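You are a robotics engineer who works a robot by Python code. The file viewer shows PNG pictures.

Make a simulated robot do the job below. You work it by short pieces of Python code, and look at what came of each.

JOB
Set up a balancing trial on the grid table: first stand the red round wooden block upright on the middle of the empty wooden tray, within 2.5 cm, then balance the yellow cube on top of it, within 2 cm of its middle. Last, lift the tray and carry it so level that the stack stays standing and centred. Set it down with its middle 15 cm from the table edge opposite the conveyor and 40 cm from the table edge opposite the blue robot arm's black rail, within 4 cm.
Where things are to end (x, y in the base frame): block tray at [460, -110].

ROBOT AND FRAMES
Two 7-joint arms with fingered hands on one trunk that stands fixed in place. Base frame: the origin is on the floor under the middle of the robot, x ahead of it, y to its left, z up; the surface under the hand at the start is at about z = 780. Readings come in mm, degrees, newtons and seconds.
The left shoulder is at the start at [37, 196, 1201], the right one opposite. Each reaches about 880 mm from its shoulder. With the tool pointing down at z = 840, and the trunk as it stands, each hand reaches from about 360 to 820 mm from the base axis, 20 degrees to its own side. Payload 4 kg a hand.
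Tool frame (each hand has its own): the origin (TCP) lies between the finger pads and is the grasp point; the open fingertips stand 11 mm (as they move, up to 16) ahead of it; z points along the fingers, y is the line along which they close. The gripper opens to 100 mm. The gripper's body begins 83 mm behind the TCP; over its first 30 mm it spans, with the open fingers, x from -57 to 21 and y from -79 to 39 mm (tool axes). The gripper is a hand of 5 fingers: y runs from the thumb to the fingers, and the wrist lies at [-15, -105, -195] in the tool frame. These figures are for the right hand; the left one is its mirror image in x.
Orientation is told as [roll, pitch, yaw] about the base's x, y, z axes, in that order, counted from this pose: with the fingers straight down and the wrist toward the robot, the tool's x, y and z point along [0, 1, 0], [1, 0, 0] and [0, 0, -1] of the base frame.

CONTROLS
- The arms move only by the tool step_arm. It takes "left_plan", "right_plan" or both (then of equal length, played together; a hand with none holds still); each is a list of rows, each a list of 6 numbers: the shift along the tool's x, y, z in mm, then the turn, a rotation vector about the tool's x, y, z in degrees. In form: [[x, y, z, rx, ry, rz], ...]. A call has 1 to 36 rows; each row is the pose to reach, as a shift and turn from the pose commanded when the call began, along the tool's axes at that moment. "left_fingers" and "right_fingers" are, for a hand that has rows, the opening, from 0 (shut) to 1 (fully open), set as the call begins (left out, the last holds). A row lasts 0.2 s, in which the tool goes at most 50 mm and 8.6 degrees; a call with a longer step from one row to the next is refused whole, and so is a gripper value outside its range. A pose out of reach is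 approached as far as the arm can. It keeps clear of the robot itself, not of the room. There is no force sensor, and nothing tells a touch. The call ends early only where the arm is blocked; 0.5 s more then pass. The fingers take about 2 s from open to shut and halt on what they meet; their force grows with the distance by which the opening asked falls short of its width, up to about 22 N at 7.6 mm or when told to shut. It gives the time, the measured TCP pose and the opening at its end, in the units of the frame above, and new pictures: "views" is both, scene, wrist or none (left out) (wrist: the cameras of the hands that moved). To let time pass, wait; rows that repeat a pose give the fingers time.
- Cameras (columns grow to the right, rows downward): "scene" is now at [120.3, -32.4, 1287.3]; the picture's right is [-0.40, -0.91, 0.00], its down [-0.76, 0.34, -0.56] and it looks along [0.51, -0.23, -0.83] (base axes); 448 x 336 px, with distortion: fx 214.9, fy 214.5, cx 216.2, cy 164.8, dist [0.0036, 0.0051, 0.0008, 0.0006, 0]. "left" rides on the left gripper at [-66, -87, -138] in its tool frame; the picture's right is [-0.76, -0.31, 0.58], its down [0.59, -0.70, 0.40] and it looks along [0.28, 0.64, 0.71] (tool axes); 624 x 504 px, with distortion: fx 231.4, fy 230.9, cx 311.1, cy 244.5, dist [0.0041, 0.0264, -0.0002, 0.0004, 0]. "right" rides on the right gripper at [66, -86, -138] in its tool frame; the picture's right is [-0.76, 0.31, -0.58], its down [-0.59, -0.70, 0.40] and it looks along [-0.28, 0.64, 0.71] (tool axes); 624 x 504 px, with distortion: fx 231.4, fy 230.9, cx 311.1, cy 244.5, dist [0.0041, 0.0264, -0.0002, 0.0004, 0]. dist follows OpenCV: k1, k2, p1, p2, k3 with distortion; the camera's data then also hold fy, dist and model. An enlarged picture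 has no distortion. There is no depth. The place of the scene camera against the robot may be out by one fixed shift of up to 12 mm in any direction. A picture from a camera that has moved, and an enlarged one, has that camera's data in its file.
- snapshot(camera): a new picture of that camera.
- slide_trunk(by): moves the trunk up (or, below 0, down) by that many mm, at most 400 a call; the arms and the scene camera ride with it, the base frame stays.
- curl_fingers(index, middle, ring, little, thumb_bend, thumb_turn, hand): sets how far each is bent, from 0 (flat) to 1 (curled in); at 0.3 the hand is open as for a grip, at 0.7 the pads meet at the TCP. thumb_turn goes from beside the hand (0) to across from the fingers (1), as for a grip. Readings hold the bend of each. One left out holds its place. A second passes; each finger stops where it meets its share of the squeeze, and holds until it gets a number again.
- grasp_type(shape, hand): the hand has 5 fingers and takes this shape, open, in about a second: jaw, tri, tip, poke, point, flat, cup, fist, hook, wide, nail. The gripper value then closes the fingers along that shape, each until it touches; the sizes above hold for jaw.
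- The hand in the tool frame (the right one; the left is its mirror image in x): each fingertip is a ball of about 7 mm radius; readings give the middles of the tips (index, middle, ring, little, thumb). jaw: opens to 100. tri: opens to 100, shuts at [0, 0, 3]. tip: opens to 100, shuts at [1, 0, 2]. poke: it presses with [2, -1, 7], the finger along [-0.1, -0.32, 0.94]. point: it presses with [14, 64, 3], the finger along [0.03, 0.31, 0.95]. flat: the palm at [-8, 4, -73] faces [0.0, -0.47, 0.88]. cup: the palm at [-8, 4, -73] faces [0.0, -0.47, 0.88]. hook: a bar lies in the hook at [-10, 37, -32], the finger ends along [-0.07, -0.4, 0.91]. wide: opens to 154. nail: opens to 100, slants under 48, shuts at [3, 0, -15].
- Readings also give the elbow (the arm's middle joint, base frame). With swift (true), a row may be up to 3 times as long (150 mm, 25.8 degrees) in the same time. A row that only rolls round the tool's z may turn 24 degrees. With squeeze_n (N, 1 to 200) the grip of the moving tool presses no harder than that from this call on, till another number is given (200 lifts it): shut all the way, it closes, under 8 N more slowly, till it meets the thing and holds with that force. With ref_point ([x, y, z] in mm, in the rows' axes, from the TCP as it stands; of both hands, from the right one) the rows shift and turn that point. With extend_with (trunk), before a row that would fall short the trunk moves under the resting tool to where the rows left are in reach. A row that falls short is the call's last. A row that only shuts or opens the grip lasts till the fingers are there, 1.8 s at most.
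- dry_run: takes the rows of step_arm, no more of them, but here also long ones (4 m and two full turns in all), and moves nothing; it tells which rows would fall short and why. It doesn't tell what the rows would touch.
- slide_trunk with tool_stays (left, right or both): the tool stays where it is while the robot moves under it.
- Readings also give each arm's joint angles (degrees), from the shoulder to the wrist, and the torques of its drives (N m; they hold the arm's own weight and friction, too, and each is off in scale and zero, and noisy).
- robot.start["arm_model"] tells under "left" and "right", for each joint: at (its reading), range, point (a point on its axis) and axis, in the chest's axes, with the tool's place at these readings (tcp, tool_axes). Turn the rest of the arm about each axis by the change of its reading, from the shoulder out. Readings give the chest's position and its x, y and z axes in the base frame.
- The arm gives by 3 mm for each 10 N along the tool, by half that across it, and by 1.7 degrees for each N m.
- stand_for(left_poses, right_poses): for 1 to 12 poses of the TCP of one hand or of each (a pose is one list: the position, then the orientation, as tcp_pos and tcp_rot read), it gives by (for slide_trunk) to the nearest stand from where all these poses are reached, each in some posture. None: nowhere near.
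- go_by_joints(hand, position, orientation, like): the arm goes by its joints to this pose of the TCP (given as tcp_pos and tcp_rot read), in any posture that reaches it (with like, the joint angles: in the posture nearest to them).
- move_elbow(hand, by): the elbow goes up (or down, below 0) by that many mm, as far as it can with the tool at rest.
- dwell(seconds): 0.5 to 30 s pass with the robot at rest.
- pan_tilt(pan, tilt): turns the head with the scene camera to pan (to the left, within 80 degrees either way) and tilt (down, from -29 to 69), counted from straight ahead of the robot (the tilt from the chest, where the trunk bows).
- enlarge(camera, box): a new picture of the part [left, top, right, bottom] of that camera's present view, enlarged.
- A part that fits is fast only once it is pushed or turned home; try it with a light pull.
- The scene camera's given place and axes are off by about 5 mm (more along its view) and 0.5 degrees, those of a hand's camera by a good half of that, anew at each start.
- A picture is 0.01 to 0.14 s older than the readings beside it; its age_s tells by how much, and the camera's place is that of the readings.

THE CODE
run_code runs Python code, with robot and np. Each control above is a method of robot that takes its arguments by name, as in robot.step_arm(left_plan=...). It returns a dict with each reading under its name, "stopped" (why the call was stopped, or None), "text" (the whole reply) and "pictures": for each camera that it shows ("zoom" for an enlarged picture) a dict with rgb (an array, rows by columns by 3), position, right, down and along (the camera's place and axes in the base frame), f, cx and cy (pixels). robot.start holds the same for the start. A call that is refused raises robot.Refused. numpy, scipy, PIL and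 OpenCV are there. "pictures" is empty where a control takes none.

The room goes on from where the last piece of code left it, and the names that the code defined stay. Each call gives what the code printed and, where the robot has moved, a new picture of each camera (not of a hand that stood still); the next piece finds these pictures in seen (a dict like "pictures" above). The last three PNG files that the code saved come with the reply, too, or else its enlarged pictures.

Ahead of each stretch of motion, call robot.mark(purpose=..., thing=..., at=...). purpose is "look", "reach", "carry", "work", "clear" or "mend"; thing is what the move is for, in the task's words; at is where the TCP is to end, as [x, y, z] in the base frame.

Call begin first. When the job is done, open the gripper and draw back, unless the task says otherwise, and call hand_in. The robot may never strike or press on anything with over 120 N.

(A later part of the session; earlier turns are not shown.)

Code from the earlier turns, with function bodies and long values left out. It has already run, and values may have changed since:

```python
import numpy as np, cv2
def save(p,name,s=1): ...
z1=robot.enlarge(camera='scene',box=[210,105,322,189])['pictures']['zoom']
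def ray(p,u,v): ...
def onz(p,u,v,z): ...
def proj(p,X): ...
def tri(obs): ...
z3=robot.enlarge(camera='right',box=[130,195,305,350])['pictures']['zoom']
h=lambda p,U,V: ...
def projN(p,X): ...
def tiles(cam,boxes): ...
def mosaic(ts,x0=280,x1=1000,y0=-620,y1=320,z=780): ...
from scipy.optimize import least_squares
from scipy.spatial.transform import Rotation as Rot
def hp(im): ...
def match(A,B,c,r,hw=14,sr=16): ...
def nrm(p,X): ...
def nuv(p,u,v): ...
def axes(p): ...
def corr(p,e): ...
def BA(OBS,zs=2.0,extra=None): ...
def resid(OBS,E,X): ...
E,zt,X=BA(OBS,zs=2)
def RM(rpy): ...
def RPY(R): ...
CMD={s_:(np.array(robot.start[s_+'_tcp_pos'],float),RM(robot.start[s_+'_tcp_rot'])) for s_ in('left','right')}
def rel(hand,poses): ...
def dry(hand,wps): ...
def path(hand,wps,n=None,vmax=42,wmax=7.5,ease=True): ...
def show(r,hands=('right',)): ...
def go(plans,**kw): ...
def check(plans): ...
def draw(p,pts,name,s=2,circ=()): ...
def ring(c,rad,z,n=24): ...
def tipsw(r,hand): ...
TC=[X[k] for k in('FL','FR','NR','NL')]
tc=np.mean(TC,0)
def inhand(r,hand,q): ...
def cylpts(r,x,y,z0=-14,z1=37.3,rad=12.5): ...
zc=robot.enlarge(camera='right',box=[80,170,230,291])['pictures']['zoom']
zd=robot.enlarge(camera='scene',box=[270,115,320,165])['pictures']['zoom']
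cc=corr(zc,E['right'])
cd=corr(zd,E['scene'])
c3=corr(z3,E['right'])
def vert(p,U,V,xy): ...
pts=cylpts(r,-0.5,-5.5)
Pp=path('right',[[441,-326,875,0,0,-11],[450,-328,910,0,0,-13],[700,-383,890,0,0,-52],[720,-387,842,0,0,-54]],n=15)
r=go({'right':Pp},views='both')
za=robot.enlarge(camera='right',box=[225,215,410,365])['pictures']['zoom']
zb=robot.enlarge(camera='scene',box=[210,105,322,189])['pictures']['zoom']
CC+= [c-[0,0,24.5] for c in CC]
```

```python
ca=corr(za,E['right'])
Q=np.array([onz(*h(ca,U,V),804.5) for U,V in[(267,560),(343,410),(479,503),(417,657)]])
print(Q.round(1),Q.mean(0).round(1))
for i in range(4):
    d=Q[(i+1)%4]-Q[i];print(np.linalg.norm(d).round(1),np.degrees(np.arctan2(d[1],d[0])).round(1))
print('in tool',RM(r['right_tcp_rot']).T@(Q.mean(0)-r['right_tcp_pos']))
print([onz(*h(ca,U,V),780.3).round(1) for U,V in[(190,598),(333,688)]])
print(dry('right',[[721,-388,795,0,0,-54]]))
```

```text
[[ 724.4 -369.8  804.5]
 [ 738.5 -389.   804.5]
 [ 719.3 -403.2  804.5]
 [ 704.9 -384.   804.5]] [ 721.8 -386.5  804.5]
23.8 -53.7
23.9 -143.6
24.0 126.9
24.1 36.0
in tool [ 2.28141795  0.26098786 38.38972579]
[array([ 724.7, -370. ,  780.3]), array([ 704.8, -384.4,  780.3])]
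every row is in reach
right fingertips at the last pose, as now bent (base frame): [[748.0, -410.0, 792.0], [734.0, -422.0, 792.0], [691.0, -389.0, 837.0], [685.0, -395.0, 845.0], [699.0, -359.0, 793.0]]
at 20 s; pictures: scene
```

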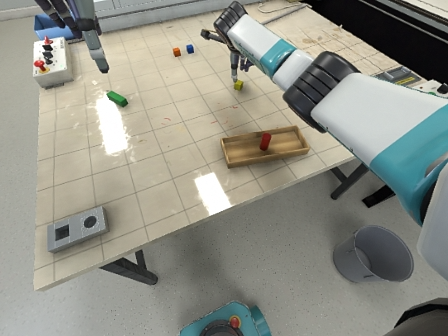

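```python
r=go({'right':path('right',[[721.6,-387,795,0,0,-53.8]],n=5)})
r=go({'right':[CMD['right']]},right_fingers=0.0,squeeze_n=8,views='both')
rg=r
za=robot.enlarge(camera='right',box=[250,240,370,337])['pictures']['zoom']
CC=list(Q)+[c-[0,0,24.2] for c in Q]
draw(corr(za,E['right']),CC,'a.png',1.5,[(t,7) for t in tipsw(r,'right')])
zb=robot.enlarge(camera='scene',box=[210,60,270,105])['pictures']['zoom']
draw(corr(zb,E['scene']),CC,'b.png',2)
```

```text
t 21.1 stopped None chest [18.5, -0.6, 1201.5]
right [719.2, -387.0, 797.0] [-0.3, -0.2, -53.7] w 54.1 cmd [ 721.6 -387.   795. ] [  0.    0.  -53.8]
  tips [[9.0, 34.3, 4.2], [-9.0, 35.3, 4.5], [-24.0, -17.2, -40.8], [-33.5, -16.0, -50.1], [0.0, -35.6, 2.7]] 
  q [63.0, 20.0, -40.9, 30.9, 10.8, -63.6, 65.2] elbow [332.9, -295.6, 1053.8]
t 23.1 stopped None chest [18.5, -0.6, 1201.5]
right [719.6, -387.2, 796.8] [-0.3, -0.2, -53.7] w 19.8 cmd [ 721.6 -387.   795. ] [  0.    0.  -53.8]
  tips [[8.0, 16.0, 3.8], [-8.9, 14.7, 3.8], [-23.8, -17.8, -41.7], [-33.1, -16.4, -50.4], [0.1, -21.1, 3.1]] 
  q [63.2, 19.9, -41.0, 30.4, 10.8, -63.3, 65.1] elbow [335.6, -294.3, 1053.2]
at 23 s; pictures: scene, right, a.png, b.png
```

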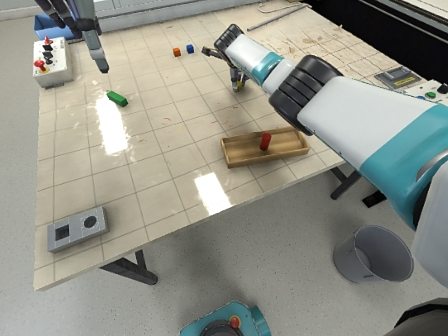

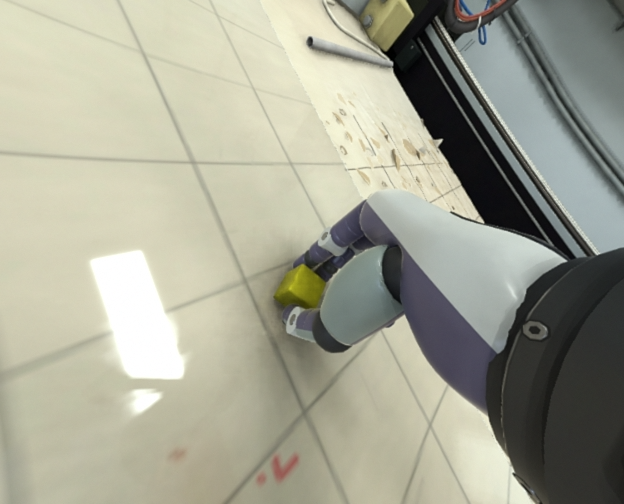

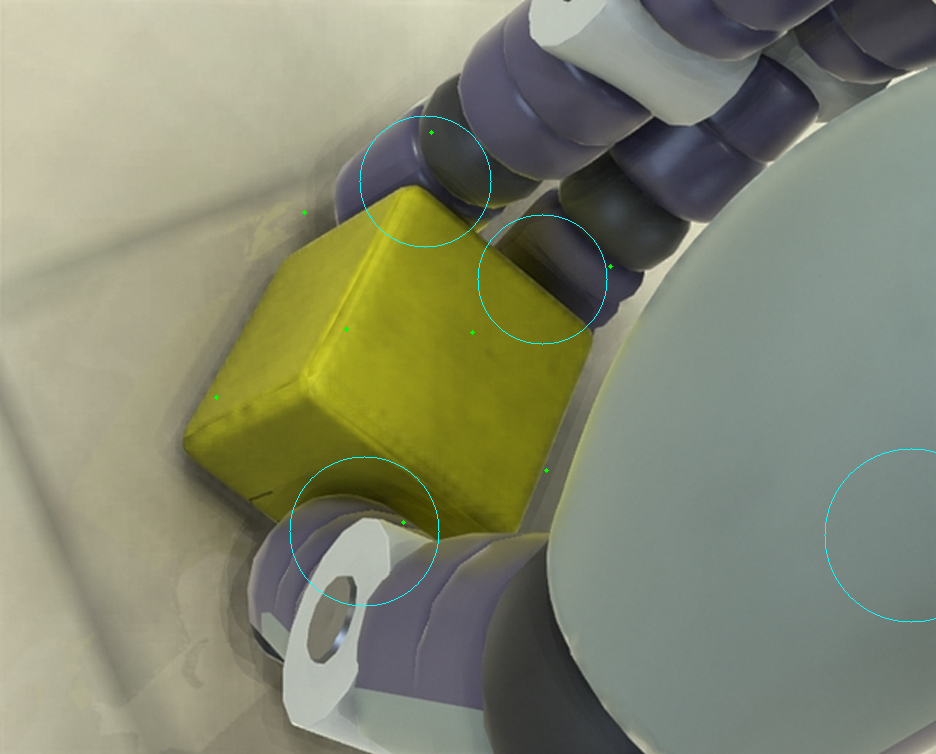

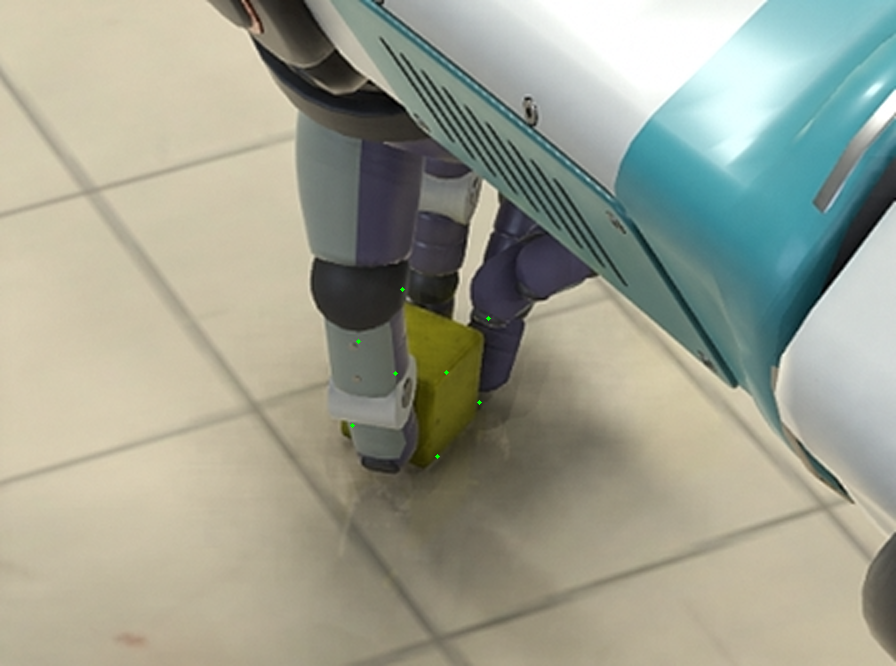

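```python
ca=corr(za,E['right'])
hh=lambda p,U,V,s_:(p,(U+.5)/s_-.5,(V+.5)/s_-.5)
Q2=np.array([onz(*hh(ca,U,V,1.5),804.5) for U,V in[(308,380),(410,184),(594,333),(519,535)]])
cube_t=RM(rg['right_tcp_rot']).T@(Q2.mean(0)-rg['right_tcp_pos']);print(Q2.round(1),cube_t)
cyl=np.array([435.6,-326.2])
tgt=cyl-(RM([0,0,79])@cube_t)[:2];print(tgt)
robot.mark(purpose='carry',thing='yellow cube',at=[float(tgt[0]),float(tgt[1]),853])
Pp=path('right',[[716,-386,880,0,0,-50],[tgt[0]+15,tgt[1]-3,915,0,0,74],[tgt[0],tgt[1],867,0,0,79]],n=27)
check({'right':Pp})
r=go({'right':Pp},views='both')
za=robot.enlarge(camera='right',box=[240,240,370,345])['pictures']['zoom']
zb=robot.enlarge(camera='scene',box=[240,110,295,155])['pictures']['zoom']
def cubepts(r,c,a=12.1): return [inhand(r,'right',[c[0]+i*a,c[1]+j*a,c[2]+k*2*a]) for i in(-1,1) for j in(-1,1) for k in(0,1)]
pts=cubepts(r,cube_t)+ring(cyl,12,785)+ring(cyl,12,836)
draw(corr(za,E['right']),pts,'a.png',2)
draw(corr(zb,E['scene']),pts,'b.png',2)
```

```text
[[ 721.8 -363.9  804.5]
 [ 734.5 -383.8  804.5]
 [ 714.1 -397.1  804.5]
 [ 701.1 -377.8  804.5]] [ 2.44575166 -6.27800429 -7.73487326]
[ 439.198716   -320.50401175]
every row is in reach
right fingertips at the last pose, as now bent (base frame): [[433.0, -303.0, 864.0], [451.0, -308.0, 864.0], [459.0, -342.0, 910.0], [468.0, -343.0, 919.0], [435.0, -341.0, 865.0]]
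t 28.8 stopped None chest [18.3, -0.7, 1201.7]
right [438.7, -321.8, 868.5] [0.2, -0.1, 79.2] w 17.6 cmd [ 439.2 -320.5  867. ] [ 0.  0. 79.]
  tips [[9.6, 14.2, 4.2], [-7.6, 13.6, 3.7], [-23.5, -18.4, -55.0], [-32.7, -17.4, -62.1], [1.4, -21.5, 3.0]] 
  q [28.9, 67.1, -31.4, 98.2, 102.5, -71.7, -65.5] elbow [124.8, -506.8, 1082.1]
at 29 s; pictures: scene, right, a.png, b.png
```

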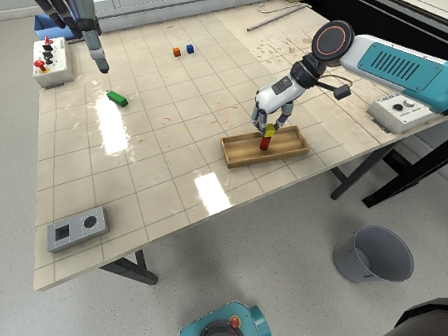

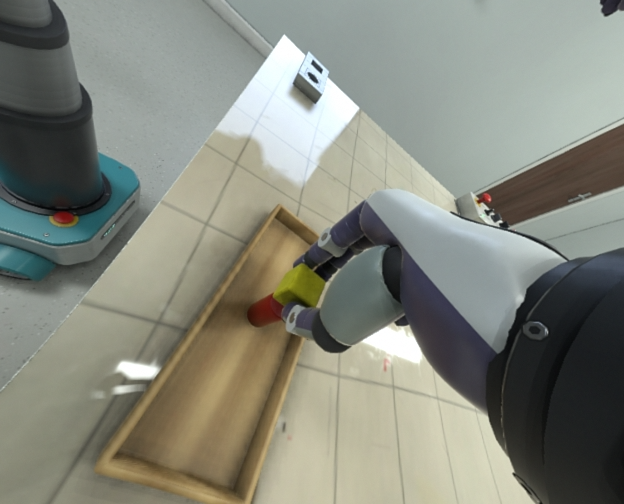

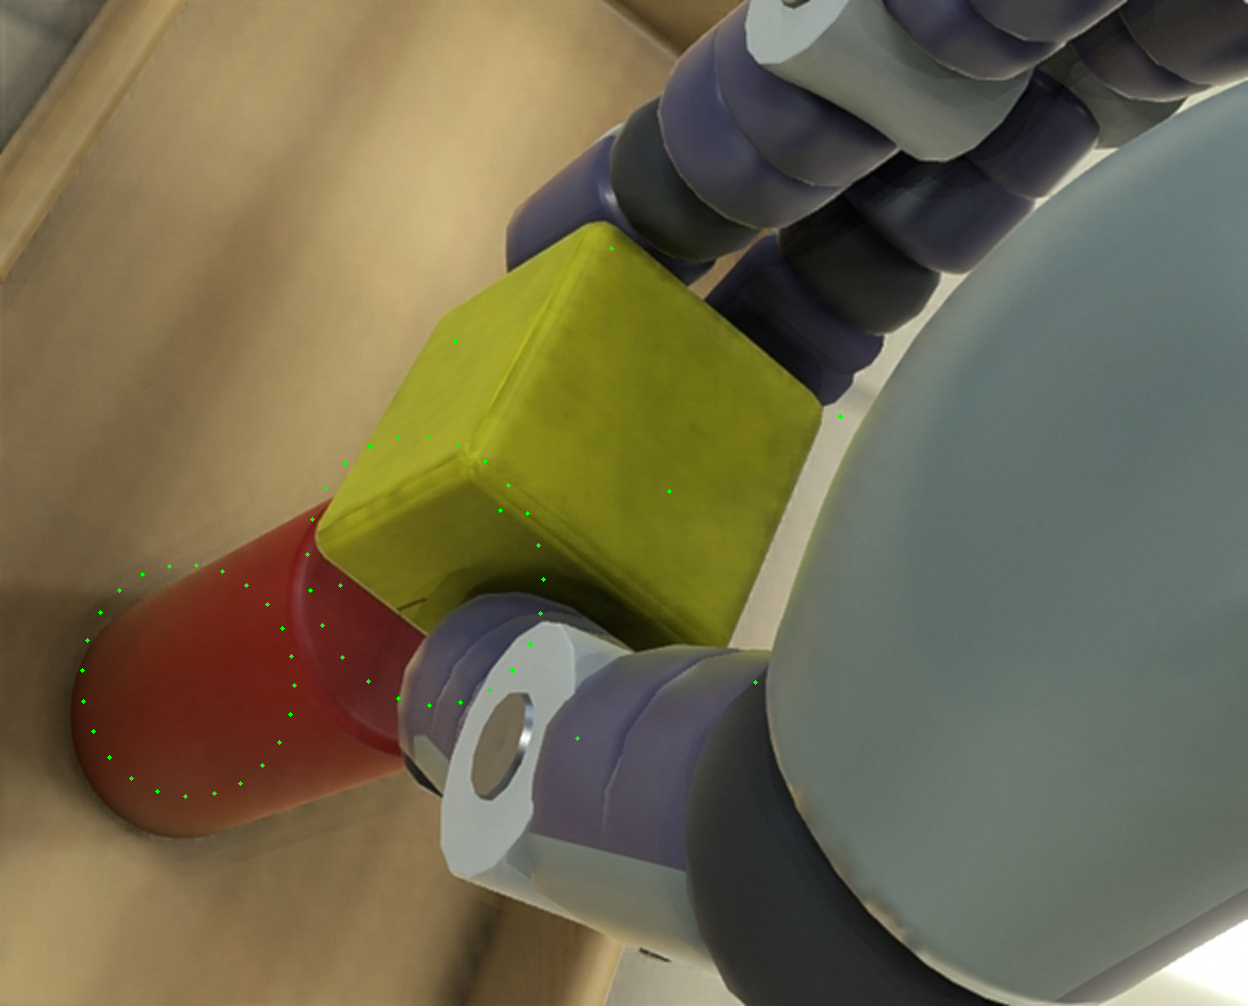

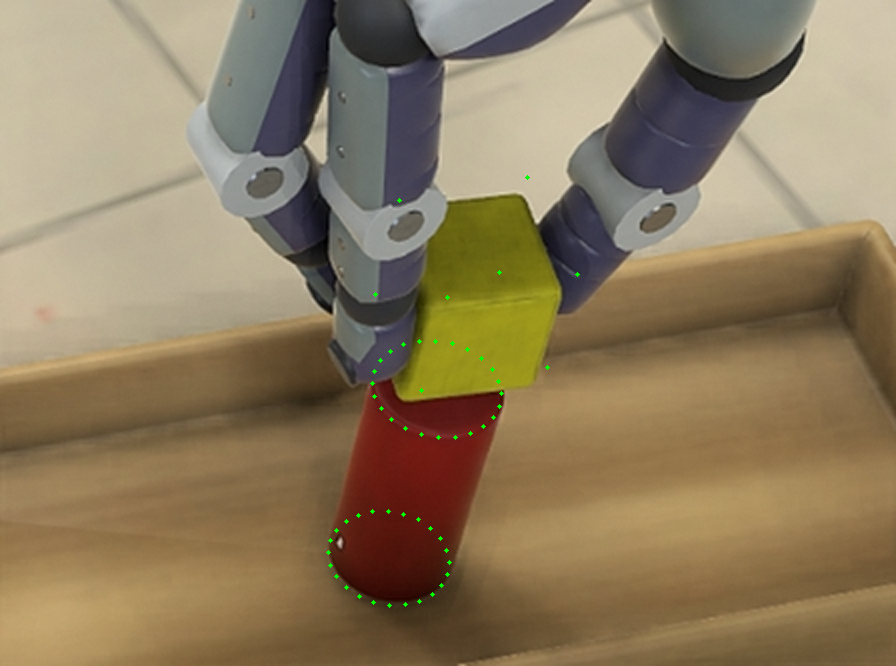

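```python
ca=corr(za,E['right']);cb=corr(zb,E['scene']);Rt=RM(r['right_tcp_rot']);pt=np.array(r['right_tcp_pos'])
cubeobs=[(0,(1,-1,-1),468,455),(0,(1,1,-1),600,222),(0,(-1,1,-1),824,405),(0,(1,-1,1),316,540),(0,(1,1,1),440,318),
(1,(1,-1,-1),559,292),(1,(1,1,-1),425,305),(1,(-1,-1,-1),524,195),(1,(1,-1,1),535,383),(1,(1,1,1),397,402)]
cylobs=[(0,1,p) for p in[(292,590),(300,650),(330,705),(370,738),(400,752),(305,535)]]+[(0,0,p) for p in[(72,715),(85,775),(130,822),(185,836),(85,660),(115,622)]]+[(1,1,p) for p in[(372,385),(385,415),(420,434),(460,437),(490,425),(504,400)]]+[(1,0,p) for p in[(331,553),(345,580),(380,599),(415,600),(445,582),(455,560)]]
def f(x):
    cams=[dict(ca),cb];cams[0]['position']=ca['position']+x[12:15]
    Rc=Rt@Rot.from_rotvec(np.radians(x[3:6])).as_matrix();o=[]
    for c,sg,U,V in cubeobs:
        Xc=x[:3]+Rc@(np.array(sg)*x[6]/2);p=cams[c]
        o+=list((proj(p,Xc)-[U/2-.25,V/2-.25])*((Xc-p['position'])@p['along'])/p['f']/0.4)
    for c,top,(U,V) in cylobs:
        q=onz(*h(cams[c],U,V),x[9]+top*x[10]);o.append((np.linalg.norm(q[:2]-x[7:9])-x[11])/0.4)
    return np.r_[o,x[12:15]/3,(x[9]-785)/1.5,(x[10]-51.2)/1.5,(x[6]-24)/0.5]
sol=least_squares(f,np.r_[436,-326,864,0,0,0,24,436,-326,785,51,12,0,0,0]);x=sol.x
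print('cube',x[:3].round(1),'rot',x[3:6].round(1),'size',x[6].round(1),'cyl',x[7:12].round(1),'cam',x[12:].round(1),'rms',np.sqrt(np.mean(sol.fun**2)).round(2))
print('offset cyl-cube',(x[7:9]-x[:2]).round(1),'gap',(x[2]-x[6]/2-x[9]-x[10]).round(1))
```

```text
cube [ 433.3 -323.9  864.1] rot [ 0.9 -0.   5.3] size 24.3 cyl [ 436.7 -327.6  784.6   49.9   12.4] cam [-0.2  1.5  1.6] rms 0.63
offset cyl-cube [ 3.4 -3.8] gap 17.5
at 29 s; pictures: none, as the robot has not moved
```

```python
r0=r;xfit=x.copy()
r=go({'right':path('right',[[442.5,-325,860,0,0,79],[442.5,-325,850,0,0,79]],n=6)},views='both')
za=robot.enlarge(camera='right',box=[240,240,370,345])['pictures']['zoom']
zb=robot.enlarge(camera='scene',box=[240,110,295,155])['pictures']['zoom']
ca=corr(za,E['right']);cb=corr(zb,E['scene'])
draw(ca,[],'a.png',2)
draw(cb,ring(xfit[7:9],12.4,784.6)+ring(xfit[7:9],12.4,834.5),'b.png',2)
```

```text
t 30.2 stopped None chest [18.1, -0.5, 1201.7]
right [442.6, -325.5, 852.6] [0.3, -0.2, 79.1] w 17.6 cmd [ 442.5 -325.   850. ] [ 0.  0. 79.]
  tips [[9.6, 14.2, 4.2], [-7.6, 13.6, 3.7], [-23.5, -18.4, -55.0], [-32.7, -17.4, -62.1], [1.4, -21.5, 3.0]] 
  q [28.4, 65.7, -31.9, 95.6, 101.8, -71.4, -67.7] elbow [125.3, -500.9, 1072.1]
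at 30 s; pictures: scene, right, a.png, b.png
```

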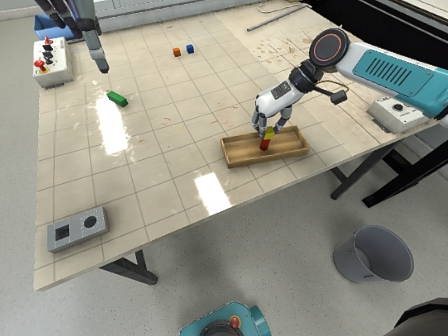

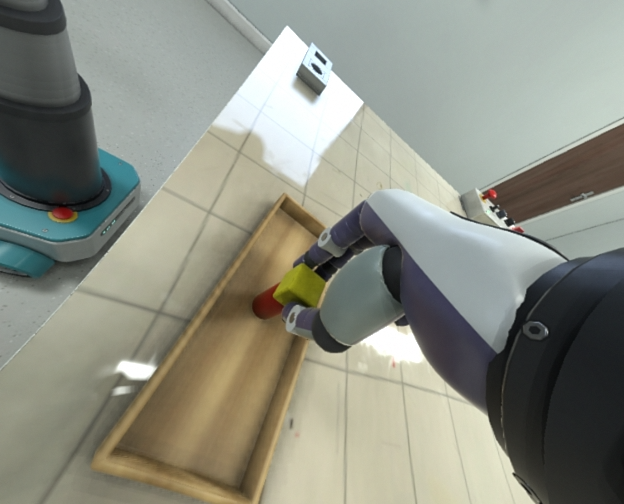

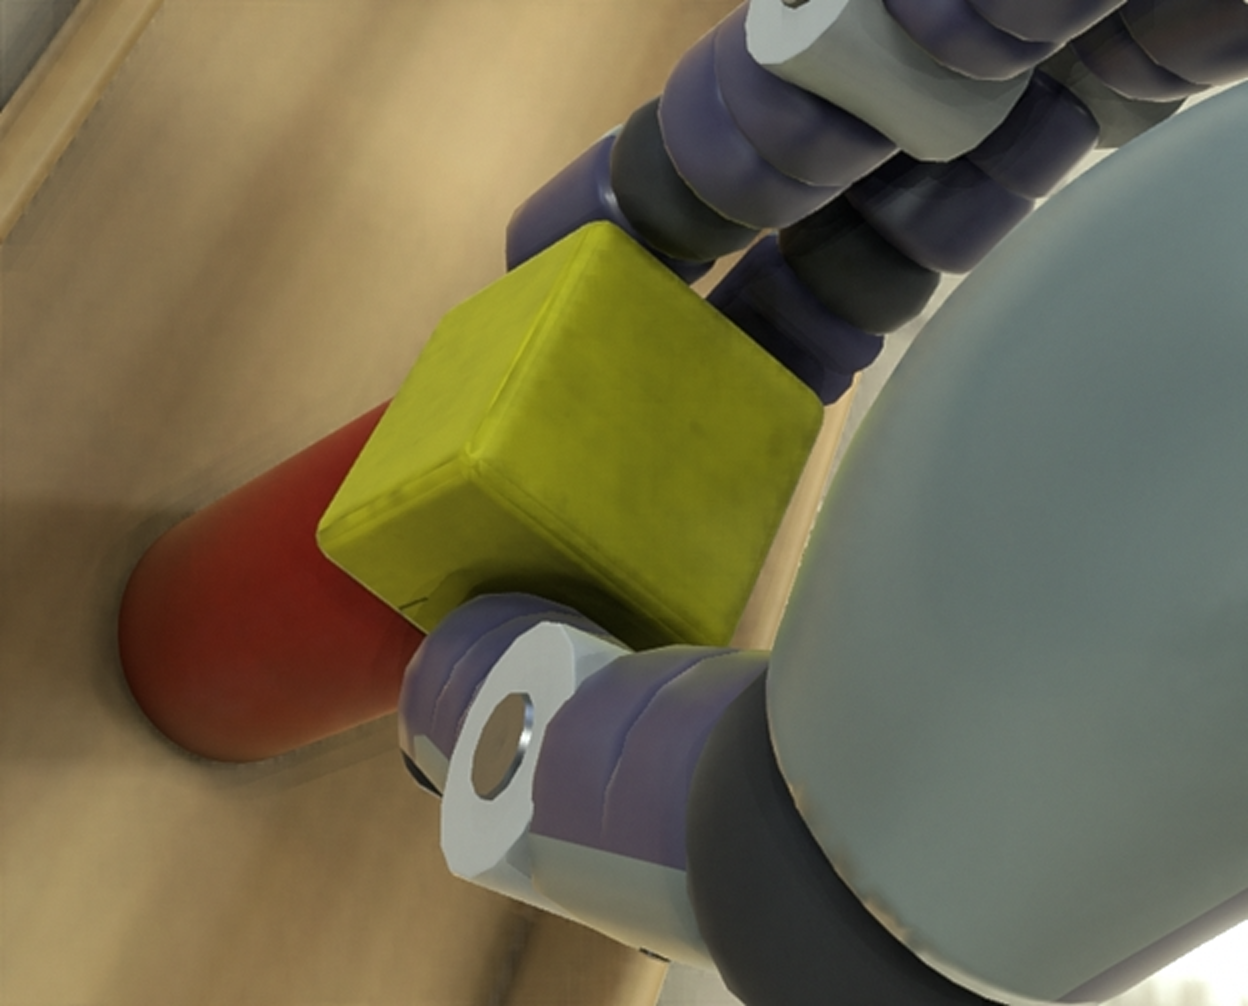

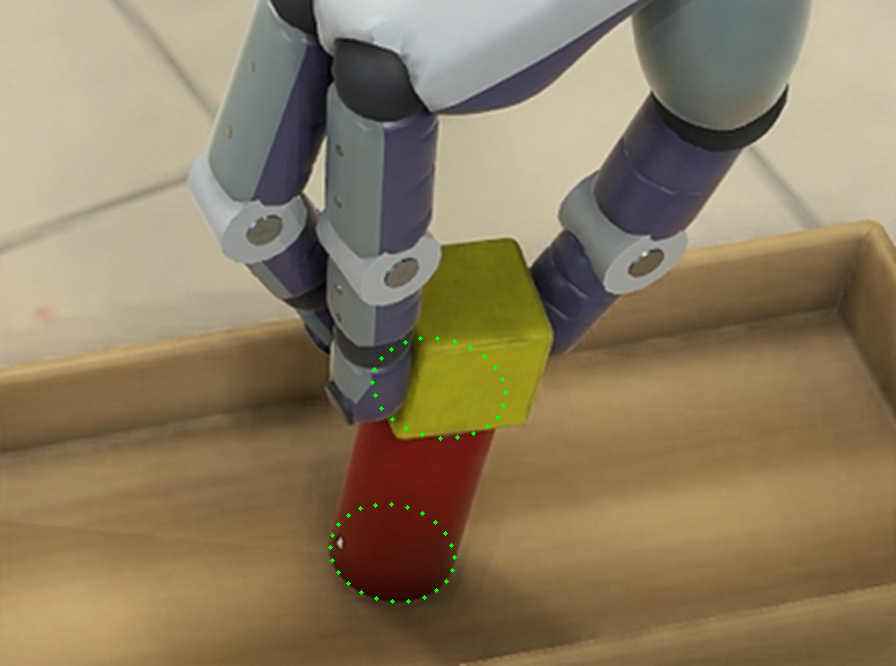

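```python
r=go({'right':path('right',[[442.3,-325,848,0,0,79]],n=2)})
robot.mark(purpose='clear',thing='yellow cube',at=[442,-325,890])
r=go({'right':[CMD['right']]},right_fingers=0.5,views='both')
za=robot.enlarge(camera='right',box=[240,240,370,345])['pictures']['zoom']
zb=robot.enlarge(camera='scene',box=[240,110,295,155])['pictures']['zoom']
zc=robot.enlarge(camera='right',box=[80,360,270,503])['pictures']['zoom']
ca=corr(za,E['right']);cb=corr(zb,E['scene']);cc=corr(zc,E['right'])
draw(ca,[],'a.png',1.5)
draw(cb,ring(xfit[7:9],12.4,784.6)+ring(xfit[7:9],12.4,834.5),'b.png',2)
draw(cc,TC,'c.png',2)
```

```text
t 31.0 stopped None chest [18.0, -0.5, 1201.7]
right [442.0, -325.4, 851.3] [0.2, -0.2, 79.1] w 17.6 cmd [ 442.3 -325.   848. ] [ 0.  0. 79.]
  tips [[9.6, 14.2, 4.2], [-7.6, 13.6, 3.7], [-23.5, -18.4, -55.0], [-32.7, -17.4, -62.1], [1.4, -21.5, 3.0]] 
  q [28.4, 65.6, -31.9, 95.6, 101.7, -71.3, -67.7] elbow [125.3, -500.9, 1072.1]
t 32.9 stopped None chest [18.4, -0.7, 1201.6]
right [442.2, -324.5, 848.2] [0.3, -0.1, 79.3] w 50.0 cmd [ 442.3 -325.   848. ] [ 0.  0. 79.]
  tips [[9.2, 32.2, 4.2], [-8.1, 32.0, 4.4], [-22.6, -16.9, -41.1], [-32.6, -15.5, -50.1], [-0.3, -33.1, 3.3]] 
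  q [28.3, 65.4, -32.0, 95.4, 101.6, -71.2, -67.9] elbow [126.9, -499.7, 1070.8]
at 33 s; pictures: scene, right, a.png, b.png, c.png
```

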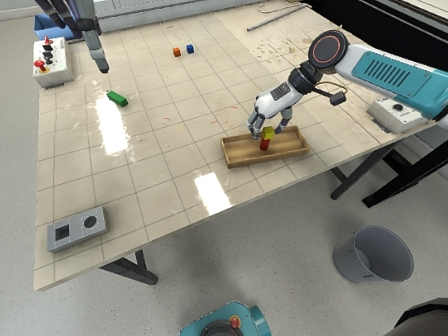

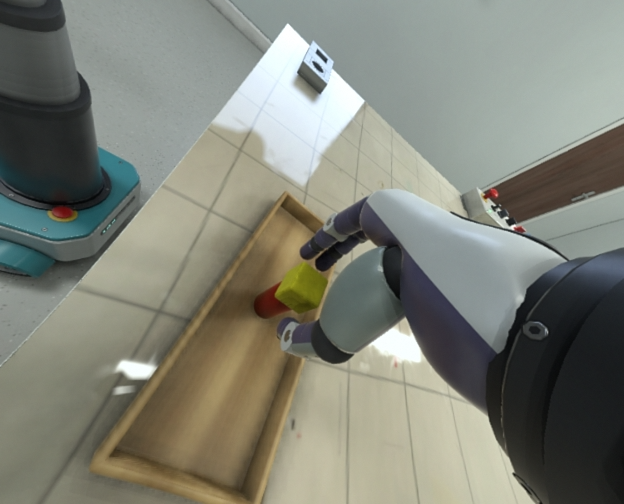

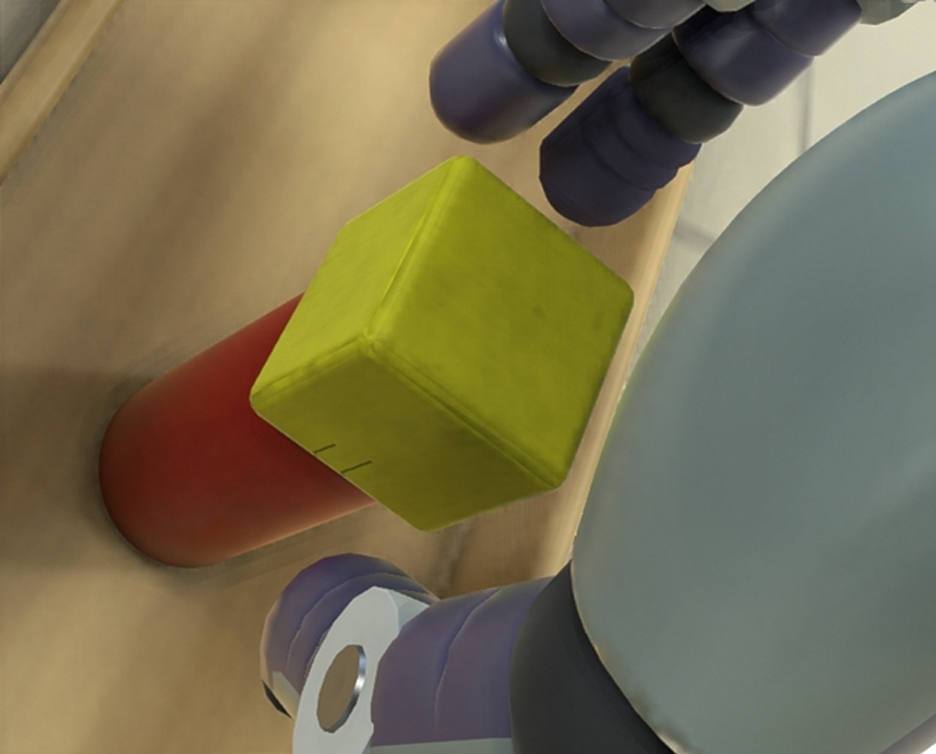

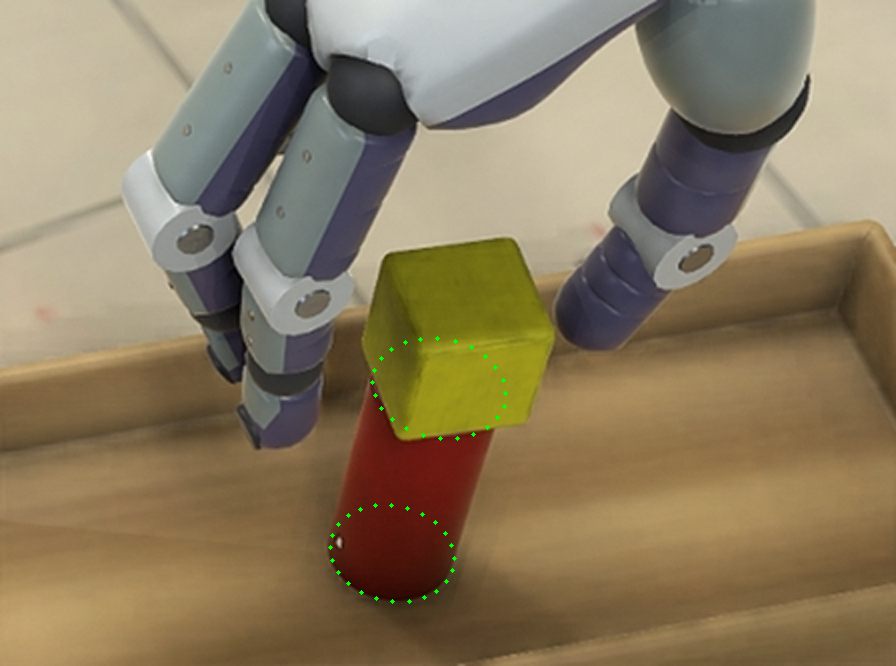

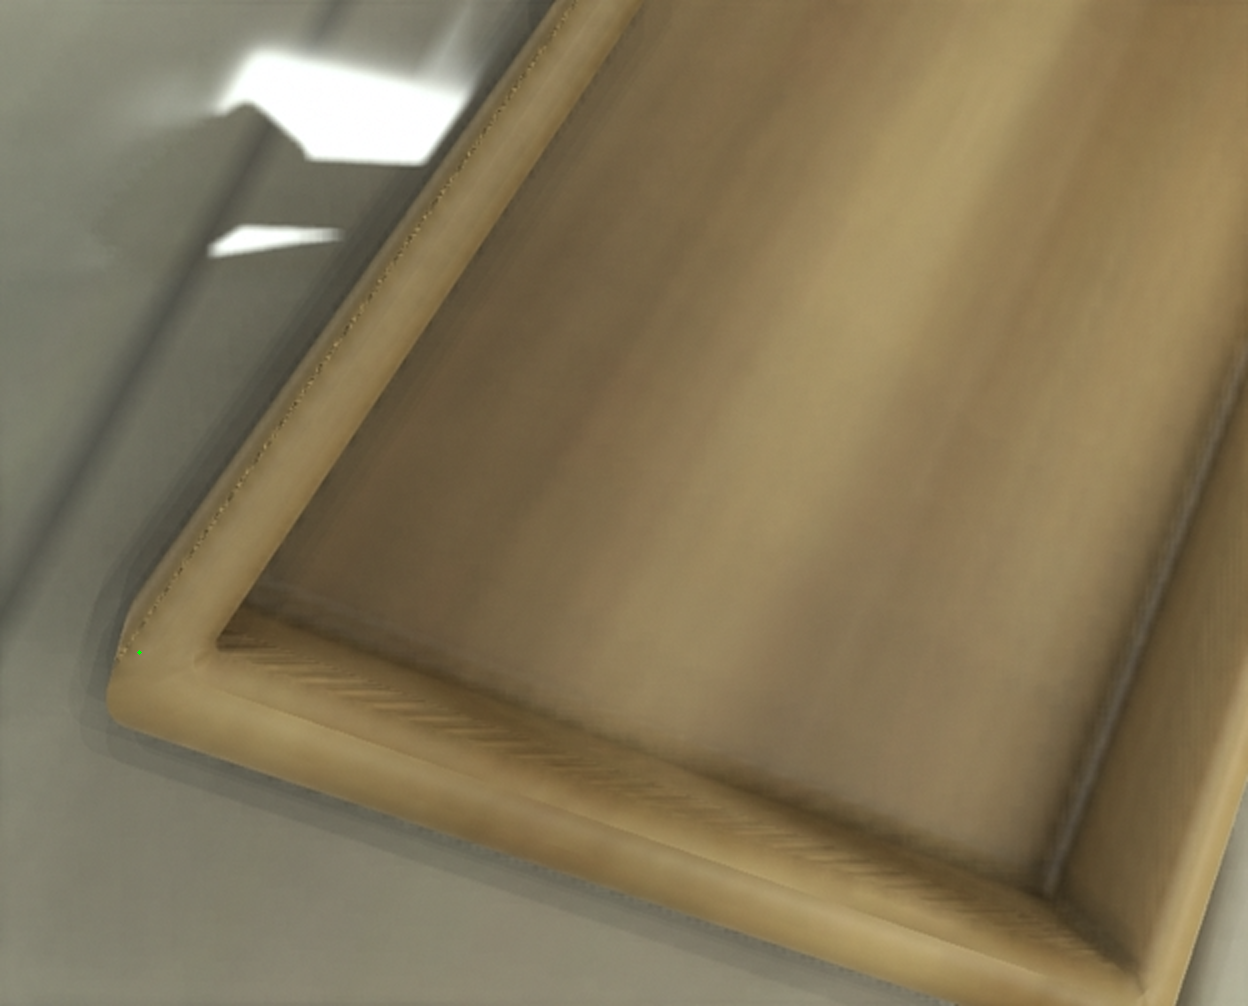

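```python
print([onz(*h(cc,U,V),806.5).round(1) for U,V in[(103,718),(950,1003),(205,657),(1143,995)]])
u=np.array([np.sin(np.radians(11.2)),np.cos(np.radians(11.2))])
WR=np.array([412.8,-441.5]);WL=np.array([458.1,-210.8])
gR=WR+2*u;gL=WL-2*u
n=24
PR=path('right',[[442,-325,885,0,0,79],[440,-335,905,0,0,79],[gR[0],gR[1],900,0,0,79],[gR[0],gR[1],832,0,0,78.8]],n=n)
PL=path('left',[[gL[0]+5,gL[1]+20,930,0,0,-96],[gL[0],gL[1],832,0,0,-101.2]],n=n)
for a,b in zip(PR,PL): print(a[0].round(),b[0].round(),RPY(b[1]).round())
check({'right':PR,'left':PL})
```

```text
[array([ 367.5, -436.9,  806.5]), array([ 438.7, -451.3,  806.5]), array([ 372. , -433.1,  806.5]), array([ 457. , -450.7,  806.5])]
[ 442. -325.  848.] [ 544.   -6. 1099.] [-0.  0. -0.]
[ 442. -325.  850.] [ 543.   -8. 1097.] [-0.  0. -1.]
[ 442. -325.  855.] [ 541.  -12. 1094.] [-0.  0. -3.]
[ 442. -325.  862.] [ 538.  -19. 1087.] [-0.  0. -7.]
[ 442. -326.  872.] [ 534.  -29. 1078.] [ -0.   0. -12.]
[ 442. -327.  883.] [ 529.  -40. 1068.] [ -0.   0. -17.]
[ 441. -330.  894.] [ 525.  -51. 1057.] [ -0.   0. -23.]
[ 439. -339.  900.] [ 520.  -62. 1046.] [ -0.   0. -29.]
[ 436. -350.  902.] [ 515.  -74. 1035.] [ -0.   0. -35.]
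[ 433. -361.  903.] [ 510.  -85. 1023.] [ -0.   0. -40.]
[ 430. -372.  903.] [ 505.  -96. 1011.] [ -0.   0. -46.]
[ 428. -384.  903.] [ 500. -108.  999.] [ -0.   0. -52.]
[ 425. -395.  902.] [ 495. -119.  986.] [ -0.   0. -58.]
[ 422. -406.  899.] [ 490. -131.  973.] [ -0.   0. -63.]
[ 419. -416.  894.] [ 485. -142.  959.] [ -0.   0. -69.]
[ 417. -424.  886.] [ 481. -154.  944.] [ -0.   0. -75.]
[ 415. -431.  877.] [ 476. -166.  928.] [ -0.   0. -81.]
[ 414. -435.  866.] [ 471. -178.  910.] [ -0.   0. -86.]
[ 414. -438.  855.] [ 466. -190.  889.] [ -0.   0. -92.]
[ 413. -439.  846.] [ 462. -201.  868.] [ -0.   0. -97.]
[ 413. -439.  838.] [ 459. -208.  849.] [  -0.    0. -100.]
[ 413. -440.  834.] [ 458. -211.  838.] [  -0.    0. -101.]
[ 413. -440.  832.] [ 458. -213.  833.] [  -0.    0. -101.]
[ 413. -440.  832.] [ 458. -213.  832.] [   0.    0. -101.]
every row is in reach
left fingertips at the last pose, as now bent (base frame): [[442.0, -265.0, 831.0], [458.0, -271.0, 827.0], [475.0, -275.0, 831.0], [490.0, -274.0, 852.0], [470.0, -156.0, 828.0]]
right fingertips at the last pose, as now bent (base frame): [[410.0, -407.0, 829.0], [427.0, -410.0, 829.0], [432.0, -461.0, 874.0], [442.0, -462.0, 883.0], [406.0, -472.0, 831.0]]
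at 33 s; pictures: scene
```

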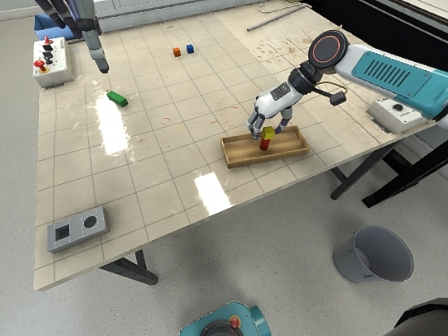

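```python
robot.mark(purpose='reach',thing='wooden tray',at=[float(gR[0]),float(gR[1]),800])
robot.grasp_type(shape='tri',hand='left')
r=go({'right':PR,'left':PL},left_fingers=0.45,views='both')
za=robot.enlarge(camera='right',box=[190,190,410,368])['pictures']['zoom']
zb=robot.enlarge(camera='left',box=[214,190,434,368])['pictures']['zoom']
zc=robot.enlarge(camera='scene',box=[200,100,325,190])['pictures']['zoom']
ca=corr(za,E['right']);cb=corr(zb,E['left']);cc=corr(zc,E['scene'])
draw(ca,TC,'a.png',2,[(t,7) for t in tipsw(r,'right')])
draw(cb,TC,'b.png',2,[(t,7) for t in tipsw(r,'left')])
draw(cc,TC,'c.png',2)
```

```text
t 38.9 stopped None chest [18.2, -0.8, 1201.8]
right [412.4, -440.9, 834.3] [0.3, -0.2, 79.3] w 50.0 cmd [ 413.2 -439.5  832. ] [ 0.   0.  78.8]
  tips [[9.2, 32.2, 4.2], [-8.1, 32.0, 4.4], [-24.6, -17.3, -40.5], [-32.8, -16.0, -49.2], [-0.3, -33.1, 3.3]] 
  q [21.8, 73.0, -29.3, 82.0, 113.2, -73.9, -88.1] elbow [97.1, -519.3, 1099.6]
left [458.9, -213.3, 831.0] [-0.1, 0.4, -101.0] w 44.3 cmd [ 457.7 -212.8  832. ] [   0.     0.  -101.2]
  tips [[-8.7, 28.9, 3.9], [9.0, 30.3, 4.0], [24.4, -17.2, -40.6], [34.5, -15.0, -49.7], [-0.5, -31.6, 2.8]] 
  q [59.9, -1.4, -70.5, 69.3, 75.3, -65.9, -42.0] elbow [330.1, 159.1, 1019.8]
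at 39 s; pictures: scene, right, left, a.png, b.png, c.png
```

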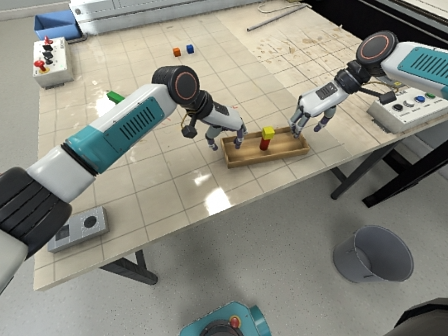

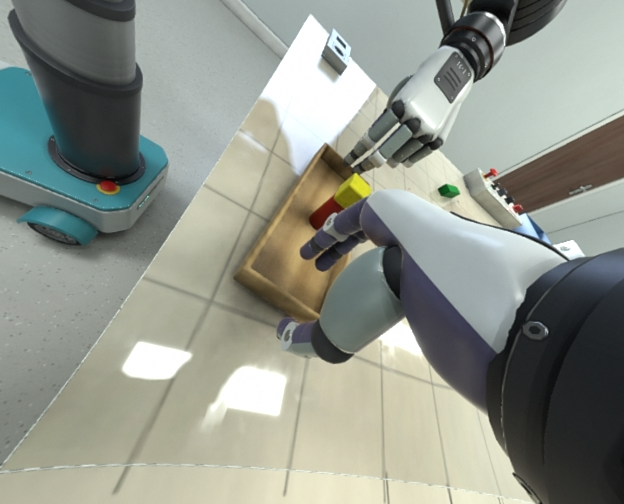

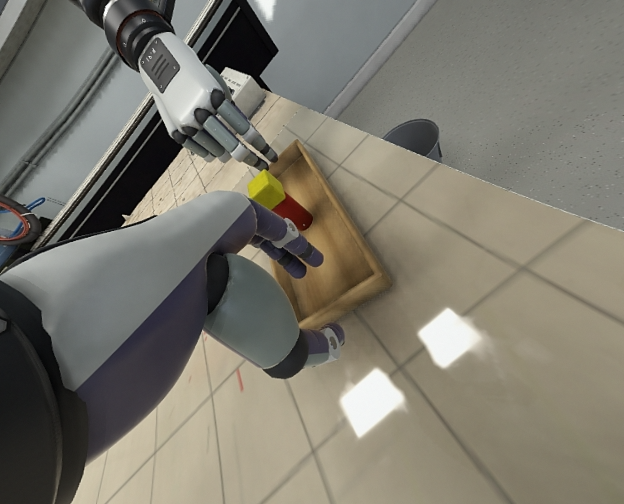

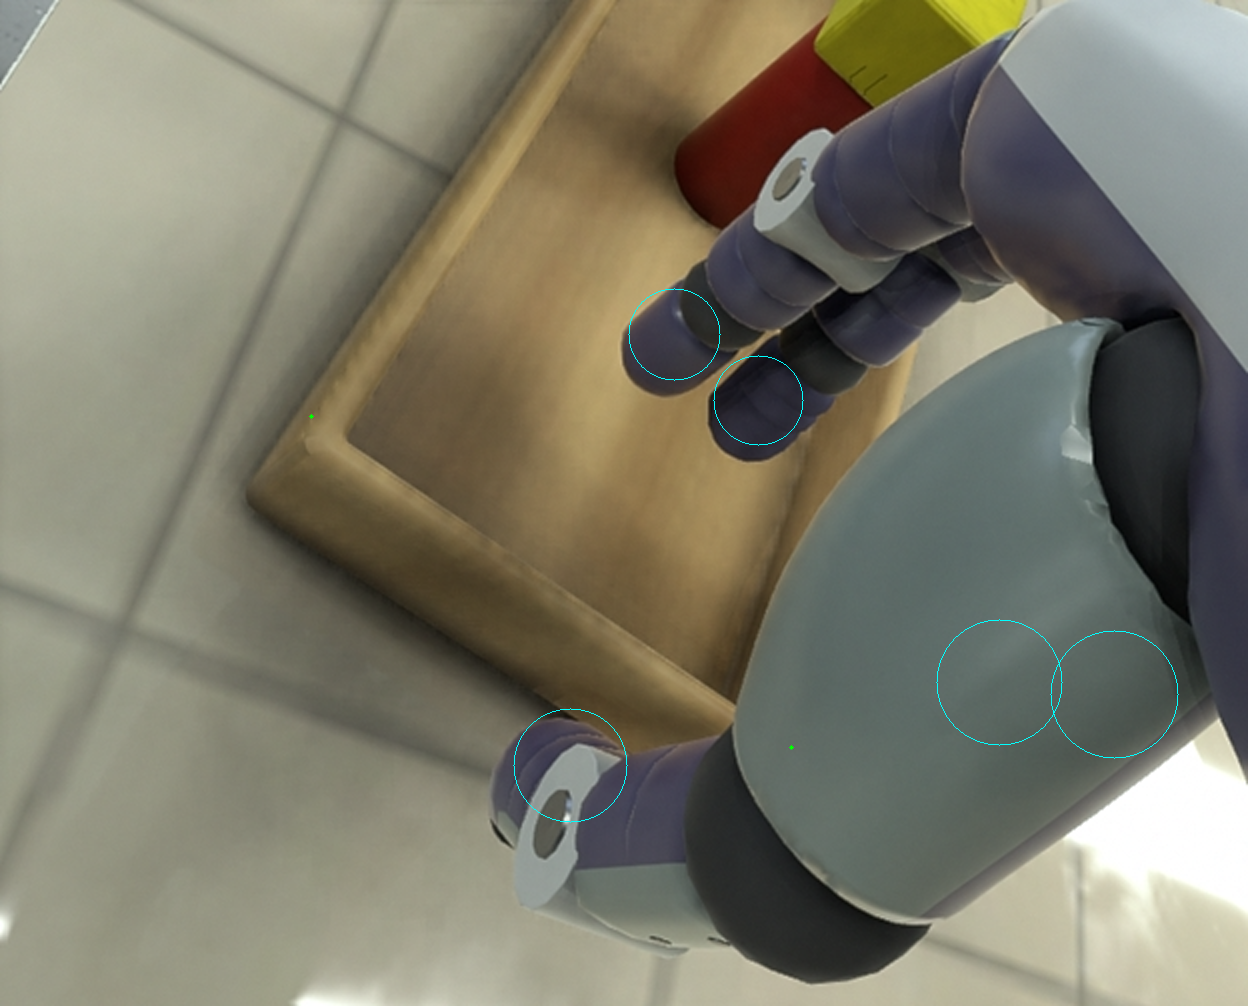

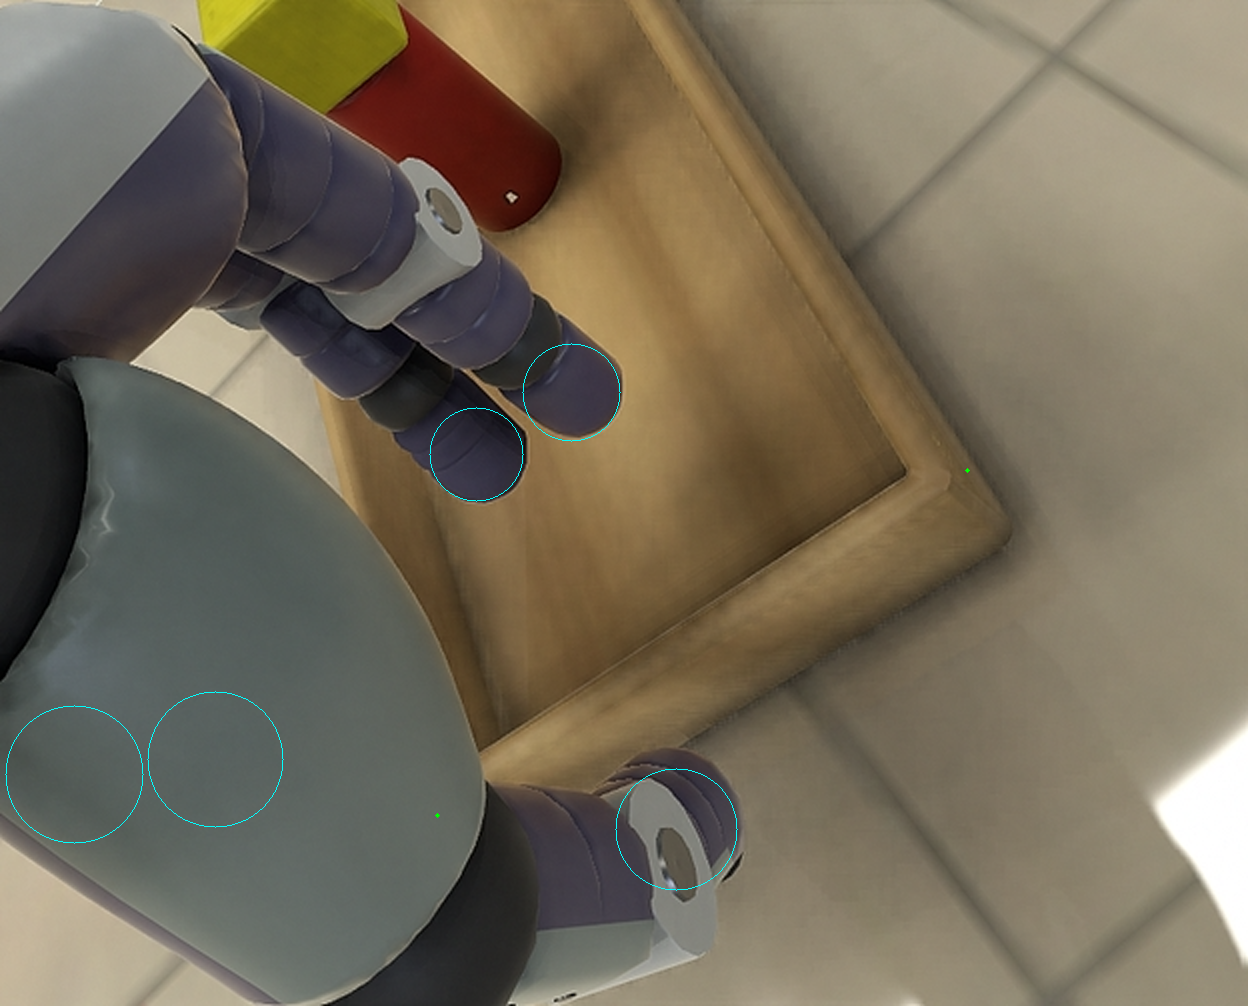

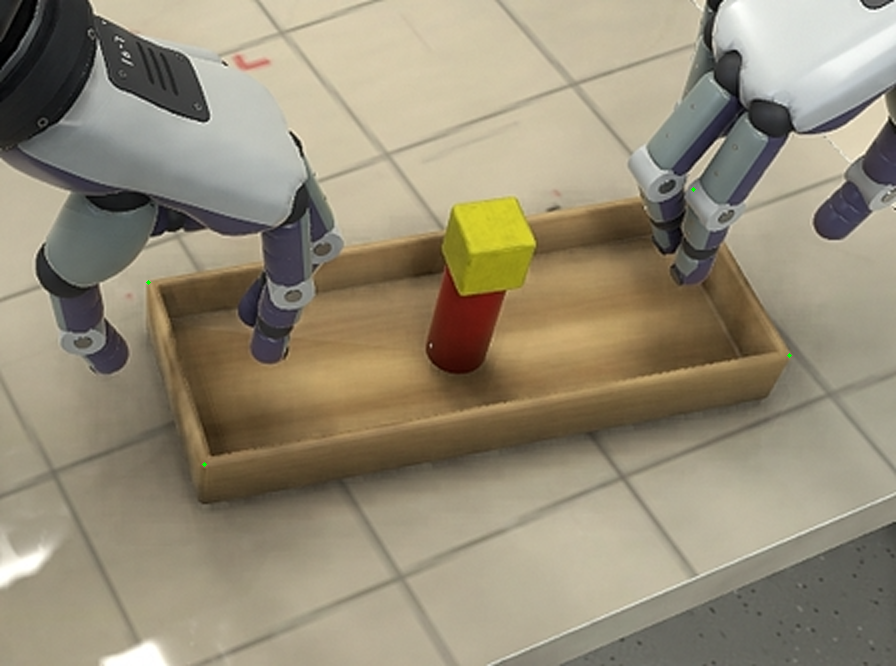

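```python
def totool(r,hand,P): return (RM(r[hand+'_tcp_rot']).T@(P-np.array(r[hand+'_tcp_pos']))).round(1)
for n_,U,V,z in[('inner corner',348,438,806),('inner edge',734,712,806),('outer top',303,440,806),('outer bottom',247,497,780.5),('ob2',575,718,780.5)]:
    P=onz(*h(ca,U,V),z);P2=onz(*h(ca,U+4,V-12),z);print('R',n_,P.round(1),totool(r,'right',P),totool(r,'right',P2))
for n_,U,V,z in[('inner corner',906,474,806),('inner edge',480,752,806),('outer top',952,482,806),('outer bottom',1012,538,780.5),('ob2',690,745,780.5)]:
    P=onz(*h(cb,U,V),z);print('L',n_,P.round(1),totool(r,'left',P))
```

```text
R inner corner [ 374.  -433.1  806. ] [39.   0.4 28.5] [39.4  2.3 28.5]
R inner edge [ 446.5 -449.4  806. ] [-35.2  -2.1  28.1] [-35.3   0.   28.1]
R outer top [ 368.1 -436.2  806. ] [44.2 -3.7 28.5] [44.7 -1.8 28.5]
R outer bottom [ 369.  -436.3  780.5] [43.3 -3.7 54. ] [43.7 -1.8 54. ]
R ob2 [ 432.5 -450.3  780.5] [-21.8  -5.7  53.7] [-21.7  -3.6  53.7]
L inner corner [ 419.7 -206.3  806. ] [-39.7   0.8  25.1]
L inner edge [ 494.1 -221.1  806. ] [36.1  1.2 24.9]
L outer top [ 416.1 -201.1  806. ] [-44.3  -3.7  25.1]
L outer bottom [ 416.8 -201.2  780.5] [-43.6  -3.5  50.6]
L ob2 [ 474.7 -211.7  780.5] [15.3 -4.3 50.5]
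at 39 s; pictures: none, as the robot has not moved
```

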